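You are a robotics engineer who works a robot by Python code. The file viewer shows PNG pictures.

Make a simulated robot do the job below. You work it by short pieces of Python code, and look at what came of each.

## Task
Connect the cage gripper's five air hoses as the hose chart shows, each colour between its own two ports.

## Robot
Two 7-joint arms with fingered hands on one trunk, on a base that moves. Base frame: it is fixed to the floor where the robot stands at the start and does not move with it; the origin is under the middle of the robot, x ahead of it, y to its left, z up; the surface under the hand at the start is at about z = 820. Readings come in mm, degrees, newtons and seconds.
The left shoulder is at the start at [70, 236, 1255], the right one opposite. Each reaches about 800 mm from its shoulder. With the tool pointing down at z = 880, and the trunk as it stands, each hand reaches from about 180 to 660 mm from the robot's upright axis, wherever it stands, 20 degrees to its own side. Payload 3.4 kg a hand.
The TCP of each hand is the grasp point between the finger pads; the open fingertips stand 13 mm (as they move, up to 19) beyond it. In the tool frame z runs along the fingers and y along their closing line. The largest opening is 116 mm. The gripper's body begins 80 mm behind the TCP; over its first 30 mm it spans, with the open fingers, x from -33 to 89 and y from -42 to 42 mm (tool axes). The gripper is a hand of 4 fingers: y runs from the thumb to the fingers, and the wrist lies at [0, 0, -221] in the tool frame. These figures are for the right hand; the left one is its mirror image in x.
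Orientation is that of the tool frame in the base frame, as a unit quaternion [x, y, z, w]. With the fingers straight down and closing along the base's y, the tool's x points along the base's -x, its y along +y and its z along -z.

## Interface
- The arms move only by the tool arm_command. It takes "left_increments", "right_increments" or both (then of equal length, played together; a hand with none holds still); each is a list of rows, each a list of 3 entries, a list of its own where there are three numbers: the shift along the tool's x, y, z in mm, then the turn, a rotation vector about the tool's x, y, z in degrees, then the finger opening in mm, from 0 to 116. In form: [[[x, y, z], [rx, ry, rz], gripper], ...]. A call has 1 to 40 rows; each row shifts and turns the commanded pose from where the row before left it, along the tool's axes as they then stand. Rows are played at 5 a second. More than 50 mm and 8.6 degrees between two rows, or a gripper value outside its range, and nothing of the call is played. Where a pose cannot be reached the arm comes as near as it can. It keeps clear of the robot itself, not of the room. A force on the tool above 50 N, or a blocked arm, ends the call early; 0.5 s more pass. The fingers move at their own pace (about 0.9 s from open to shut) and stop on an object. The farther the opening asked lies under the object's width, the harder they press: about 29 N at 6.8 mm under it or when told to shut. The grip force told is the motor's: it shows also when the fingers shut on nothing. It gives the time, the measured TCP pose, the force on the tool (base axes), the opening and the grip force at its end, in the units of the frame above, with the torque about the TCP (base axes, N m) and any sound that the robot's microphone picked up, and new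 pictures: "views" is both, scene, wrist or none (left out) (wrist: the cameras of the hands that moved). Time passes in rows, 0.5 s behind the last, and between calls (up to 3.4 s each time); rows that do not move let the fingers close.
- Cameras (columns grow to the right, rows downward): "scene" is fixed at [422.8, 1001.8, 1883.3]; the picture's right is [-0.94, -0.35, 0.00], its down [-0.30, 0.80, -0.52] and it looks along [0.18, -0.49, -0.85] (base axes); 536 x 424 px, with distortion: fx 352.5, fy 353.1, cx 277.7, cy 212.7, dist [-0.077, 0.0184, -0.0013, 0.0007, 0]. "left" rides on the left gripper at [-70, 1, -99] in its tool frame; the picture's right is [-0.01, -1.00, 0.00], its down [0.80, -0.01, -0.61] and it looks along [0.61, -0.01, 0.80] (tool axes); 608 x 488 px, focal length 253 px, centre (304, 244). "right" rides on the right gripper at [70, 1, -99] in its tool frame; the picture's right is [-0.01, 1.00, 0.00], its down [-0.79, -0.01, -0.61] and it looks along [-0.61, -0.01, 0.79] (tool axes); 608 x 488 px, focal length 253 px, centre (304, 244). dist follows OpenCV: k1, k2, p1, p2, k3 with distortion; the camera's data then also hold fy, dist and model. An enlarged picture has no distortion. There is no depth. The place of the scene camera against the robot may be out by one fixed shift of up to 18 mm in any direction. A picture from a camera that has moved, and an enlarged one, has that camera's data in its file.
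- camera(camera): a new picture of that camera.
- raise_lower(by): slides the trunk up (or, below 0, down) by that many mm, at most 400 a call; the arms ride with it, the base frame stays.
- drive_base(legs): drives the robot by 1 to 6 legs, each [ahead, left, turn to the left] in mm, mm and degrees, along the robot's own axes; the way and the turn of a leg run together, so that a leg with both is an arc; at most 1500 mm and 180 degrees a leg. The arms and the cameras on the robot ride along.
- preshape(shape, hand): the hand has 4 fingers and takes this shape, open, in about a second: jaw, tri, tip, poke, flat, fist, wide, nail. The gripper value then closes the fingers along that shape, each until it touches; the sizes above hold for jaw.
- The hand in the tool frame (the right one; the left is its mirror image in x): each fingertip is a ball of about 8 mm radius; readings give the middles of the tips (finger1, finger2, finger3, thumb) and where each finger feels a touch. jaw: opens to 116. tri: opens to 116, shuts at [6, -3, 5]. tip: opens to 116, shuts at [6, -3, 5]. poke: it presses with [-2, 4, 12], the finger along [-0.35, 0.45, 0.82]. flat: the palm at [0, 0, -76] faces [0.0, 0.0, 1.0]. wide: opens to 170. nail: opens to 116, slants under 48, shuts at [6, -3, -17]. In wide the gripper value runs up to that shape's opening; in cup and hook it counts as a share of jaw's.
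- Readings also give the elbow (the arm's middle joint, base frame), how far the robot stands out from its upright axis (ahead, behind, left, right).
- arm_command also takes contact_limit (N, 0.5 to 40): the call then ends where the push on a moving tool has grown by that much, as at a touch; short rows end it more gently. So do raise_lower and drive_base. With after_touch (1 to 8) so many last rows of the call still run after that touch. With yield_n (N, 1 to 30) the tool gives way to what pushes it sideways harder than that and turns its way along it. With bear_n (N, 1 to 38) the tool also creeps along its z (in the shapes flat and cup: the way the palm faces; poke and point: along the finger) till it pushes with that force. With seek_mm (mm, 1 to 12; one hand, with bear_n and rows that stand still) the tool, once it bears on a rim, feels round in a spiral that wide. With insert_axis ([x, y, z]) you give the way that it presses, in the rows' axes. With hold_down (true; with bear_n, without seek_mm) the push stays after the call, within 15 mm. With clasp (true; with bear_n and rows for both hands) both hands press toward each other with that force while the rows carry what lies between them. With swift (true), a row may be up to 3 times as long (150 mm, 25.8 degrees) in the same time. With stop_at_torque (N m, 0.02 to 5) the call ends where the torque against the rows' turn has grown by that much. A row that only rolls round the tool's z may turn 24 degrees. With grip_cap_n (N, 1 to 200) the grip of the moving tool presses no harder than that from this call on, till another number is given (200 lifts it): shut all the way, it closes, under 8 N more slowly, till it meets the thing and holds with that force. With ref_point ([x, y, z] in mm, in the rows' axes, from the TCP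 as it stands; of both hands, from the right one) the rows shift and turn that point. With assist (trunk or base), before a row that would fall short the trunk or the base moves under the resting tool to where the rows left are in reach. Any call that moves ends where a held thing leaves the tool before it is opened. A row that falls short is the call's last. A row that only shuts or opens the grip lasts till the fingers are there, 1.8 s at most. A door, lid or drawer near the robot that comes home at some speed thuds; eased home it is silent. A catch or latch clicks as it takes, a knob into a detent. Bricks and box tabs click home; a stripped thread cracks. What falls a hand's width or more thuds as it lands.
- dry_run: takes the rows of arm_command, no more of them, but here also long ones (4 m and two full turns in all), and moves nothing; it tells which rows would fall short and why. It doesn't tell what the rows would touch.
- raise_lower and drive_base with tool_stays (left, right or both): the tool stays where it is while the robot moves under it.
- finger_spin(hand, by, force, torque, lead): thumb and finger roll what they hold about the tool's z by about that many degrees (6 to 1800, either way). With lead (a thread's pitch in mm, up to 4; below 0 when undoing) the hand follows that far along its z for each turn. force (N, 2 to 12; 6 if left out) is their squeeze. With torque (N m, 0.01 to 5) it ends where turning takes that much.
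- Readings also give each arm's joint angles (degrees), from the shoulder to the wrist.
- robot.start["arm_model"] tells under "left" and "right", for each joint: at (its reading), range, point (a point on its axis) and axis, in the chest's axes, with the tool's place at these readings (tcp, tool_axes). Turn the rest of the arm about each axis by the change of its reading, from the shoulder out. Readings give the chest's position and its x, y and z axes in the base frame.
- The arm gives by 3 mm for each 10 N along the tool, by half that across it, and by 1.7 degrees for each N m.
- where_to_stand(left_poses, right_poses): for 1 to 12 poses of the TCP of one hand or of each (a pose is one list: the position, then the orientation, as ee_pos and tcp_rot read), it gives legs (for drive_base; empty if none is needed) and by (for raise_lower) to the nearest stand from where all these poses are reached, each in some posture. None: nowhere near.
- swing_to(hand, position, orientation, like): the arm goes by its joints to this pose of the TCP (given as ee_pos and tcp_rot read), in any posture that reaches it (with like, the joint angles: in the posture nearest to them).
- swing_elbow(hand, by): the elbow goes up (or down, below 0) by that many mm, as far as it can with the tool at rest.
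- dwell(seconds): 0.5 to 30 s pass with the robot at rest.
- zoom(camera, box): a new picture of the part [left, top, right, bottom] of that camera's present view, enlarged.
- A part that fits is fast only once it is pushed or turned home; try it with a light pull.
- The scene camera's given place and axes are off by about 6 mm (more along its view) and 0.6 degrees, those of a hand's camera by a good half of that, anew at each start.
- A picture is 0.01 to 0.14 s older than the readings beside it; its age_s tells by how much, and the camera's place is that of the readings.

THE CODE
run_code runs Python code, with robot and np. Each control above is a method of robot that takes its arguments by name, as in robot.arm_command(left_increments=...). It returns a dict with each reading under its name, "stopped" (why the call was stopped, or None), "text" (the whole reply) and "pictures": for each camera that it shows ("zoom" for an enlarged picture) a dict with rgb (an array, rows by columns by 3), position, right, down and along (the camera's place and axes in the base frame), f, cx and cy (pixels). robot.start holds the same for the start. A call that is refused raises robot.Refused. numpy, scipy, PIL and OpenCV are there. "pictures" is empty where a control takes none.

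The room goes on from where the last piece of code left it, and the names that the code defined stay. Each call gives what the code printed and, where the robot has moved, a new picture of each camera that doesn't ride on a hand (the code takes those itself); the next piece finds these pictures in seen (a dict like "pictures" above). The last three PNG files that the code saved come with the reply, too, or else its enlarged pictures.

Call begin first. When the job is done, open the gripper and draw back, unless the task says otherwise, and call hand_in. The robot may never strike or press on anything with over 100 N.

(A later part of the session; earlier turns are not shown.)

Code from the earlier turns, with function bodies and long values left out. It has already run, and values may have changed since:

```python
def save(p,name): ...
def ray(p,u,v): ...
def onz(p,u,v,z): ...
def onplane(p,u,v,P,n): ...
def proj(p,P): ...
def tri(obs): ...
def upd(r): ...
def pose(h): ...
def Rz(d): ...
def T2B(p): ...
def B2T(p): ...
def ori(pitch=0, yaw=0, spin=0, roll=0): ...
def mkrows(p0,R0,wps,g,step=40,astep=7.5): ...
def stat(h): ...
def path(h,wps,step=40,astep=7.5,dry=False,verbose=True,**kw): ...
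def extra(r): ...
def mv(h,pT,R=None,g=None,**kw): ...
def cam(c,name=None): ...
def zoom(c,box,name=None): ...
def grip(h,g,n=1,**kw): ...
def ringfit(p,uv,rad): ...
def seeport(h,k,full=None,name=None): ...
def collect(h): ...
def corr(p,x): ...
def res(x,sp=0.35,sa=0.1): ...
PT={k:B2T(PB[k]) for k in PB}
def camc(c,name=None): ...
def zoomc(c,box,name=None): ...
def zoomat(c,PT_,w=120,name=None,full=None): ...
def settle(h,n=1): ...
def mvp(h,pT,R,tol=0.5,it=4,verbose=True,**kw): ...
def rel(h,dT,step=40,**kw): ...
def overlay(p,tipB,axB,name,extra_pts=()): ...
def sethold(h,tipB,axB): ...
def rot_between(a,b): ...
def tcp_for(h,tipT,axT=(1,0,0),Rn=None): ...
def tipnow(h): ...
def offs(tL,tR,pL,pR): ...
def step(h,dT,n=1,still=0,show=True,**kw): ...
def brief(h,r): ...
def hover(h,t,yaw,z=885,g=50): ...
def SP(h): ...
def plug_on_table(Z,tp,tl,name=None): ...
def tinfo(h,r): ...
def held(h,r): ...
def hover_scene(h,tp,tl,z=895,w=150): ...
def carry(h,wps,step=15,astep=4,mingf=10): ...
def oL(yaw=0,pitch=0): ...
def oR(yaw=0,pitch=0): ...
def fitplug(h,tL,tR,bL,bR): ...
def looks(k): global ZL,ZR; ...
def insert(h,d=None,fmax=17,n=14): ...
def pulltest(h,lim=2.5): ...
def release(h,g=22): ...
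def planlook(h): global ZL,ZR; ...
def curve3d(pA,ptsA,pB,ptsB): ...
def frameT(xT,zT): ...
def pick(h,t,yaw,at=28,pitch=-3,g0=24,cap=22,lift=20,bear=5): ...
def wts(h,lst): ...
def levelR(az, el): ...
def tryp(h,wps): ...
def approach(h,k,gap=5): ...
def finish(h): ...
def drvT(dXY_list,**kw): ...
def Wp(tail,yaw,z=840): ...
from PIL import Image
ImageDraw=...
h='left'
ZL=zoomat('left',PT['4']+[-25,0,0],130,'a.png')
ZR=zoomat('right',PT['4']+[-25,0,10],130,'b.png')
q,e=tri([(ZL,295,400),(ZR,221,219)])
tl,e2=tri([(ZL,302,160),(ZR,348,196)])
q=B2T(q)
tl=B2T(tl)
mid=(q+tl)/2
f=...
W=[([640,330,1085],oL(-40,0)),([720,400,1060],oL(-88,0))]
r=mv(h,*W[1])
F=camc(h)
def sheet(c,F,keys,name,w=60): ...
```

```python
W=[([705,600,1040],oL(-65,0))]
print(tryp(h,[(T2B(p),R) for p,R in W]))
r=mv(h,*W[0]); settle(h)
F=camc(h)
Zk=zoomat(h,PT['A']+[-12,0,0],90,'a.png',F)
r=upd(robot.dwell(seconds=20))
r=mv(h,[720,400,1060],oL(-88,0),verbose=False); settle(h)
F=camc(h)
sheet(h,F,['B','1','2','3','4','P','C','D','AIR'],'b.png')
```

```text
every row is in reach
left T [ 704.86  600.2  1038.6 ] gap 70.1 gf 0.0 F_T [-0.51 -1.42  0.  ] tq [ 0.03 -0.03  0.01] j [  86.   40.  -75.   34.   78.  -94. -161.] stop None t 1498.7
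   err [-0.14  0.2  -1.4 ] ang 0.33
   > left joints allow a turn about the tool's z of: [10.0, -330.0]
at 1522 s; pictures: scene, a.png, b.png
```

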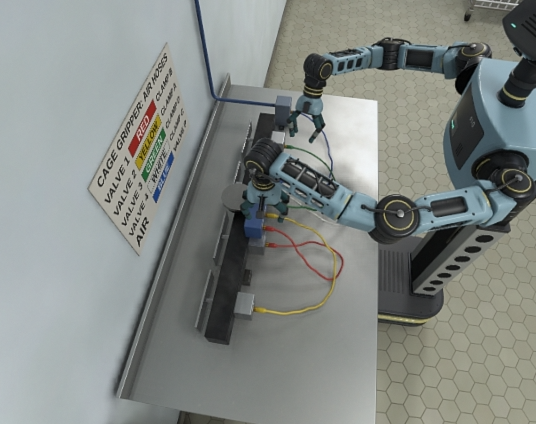

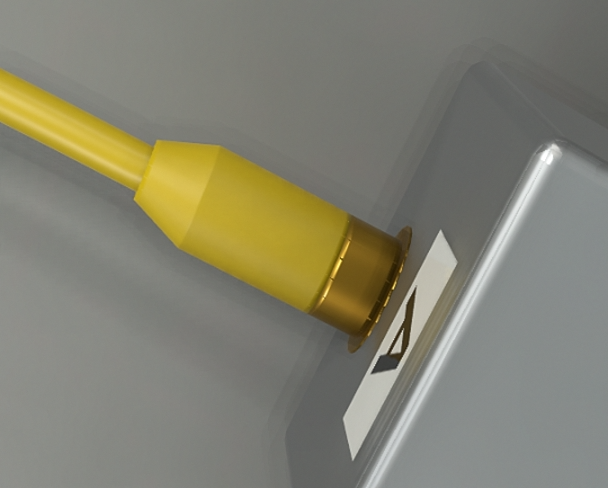

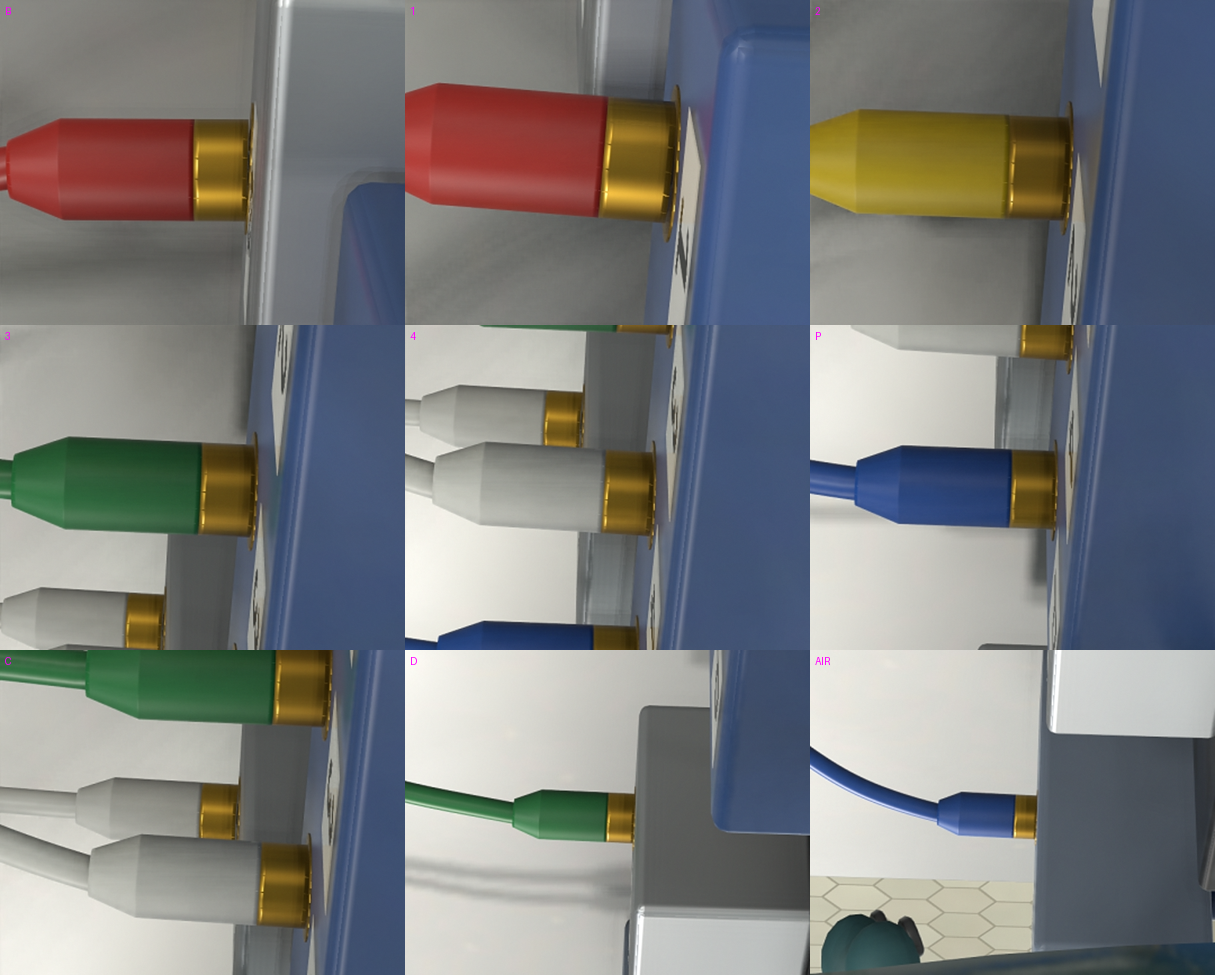

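```python
r=mv('left',[640,400,1110],oL(-50,0),g=90,verbose=False)
r=mv('left',[500,420,1120],oL(0,0),g=100)
r=mv('right',[570,-60,1090],oR(45,8),g=90,verbose=False)
r=mv('right',[500,-140,1110],oR(0,0),g=100)
r=drvT([(-300,0)])
Zs=zoom('scene',[200,85,400,335],'a.png')
Zc=zoom('scene',[80,35,210,260],'b.png')
F=camc('left','c.png')
```

```text
left T [ 498.75  419.68 1118.8 ] gap 101.0 gf 0.0 F_T [ 0.26 -0.67 -0.3 ] tq [-0.01  0.    0.01] j [  81.   69.  -65.  121.   96. -106.  -38.] stop None t 1525.7
   err [-1.25 -0.32 -1.2 ] ang 0.31
   > left joints allow a turn about the tool's z of: [130.0, -210.0]
right T [ 503.59 -139.06 1111.3 ] gap 98.9 gf 0.0 F_T [ 0.45 -0.3   0.6 ] tq [ 0.01 -0.   -0.02] j [  70.   69.  -54.  119.   93. -109.  -42.] stop None t 1529.3
   err [3.59 0.94 1.3 ] ang 0.36
   > right joints allow a turn about the tool's z of: [210.0, -130.0]
base [-197.8   153.16    0.  ] -0.09999999999999964 None
at 1531 s; pictures: scene, a.png, b.png, c.png
```

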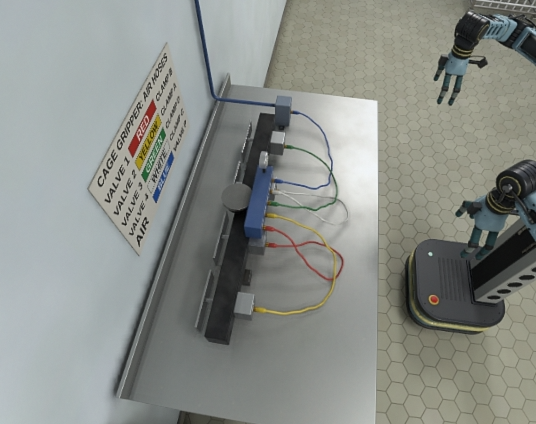

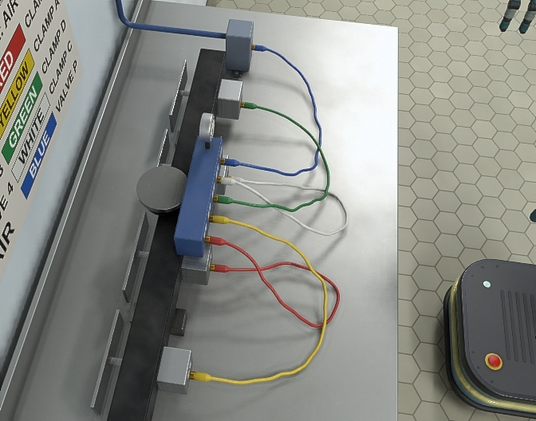

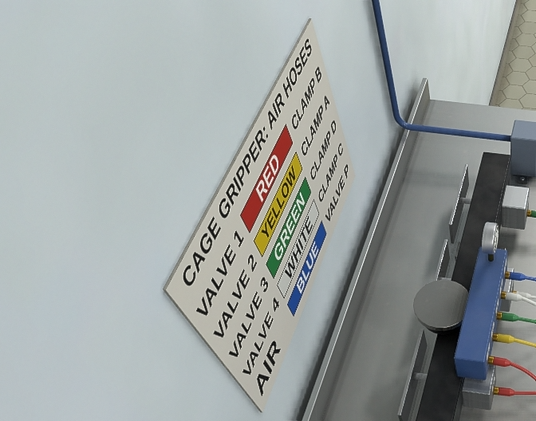

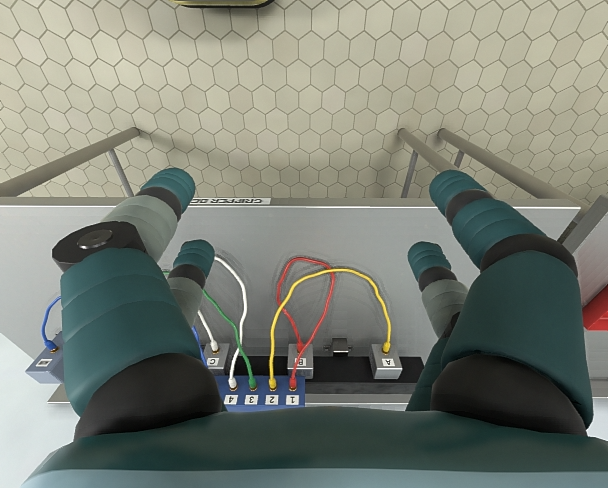

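Request:
hand_in()

```text
Handed in.
```

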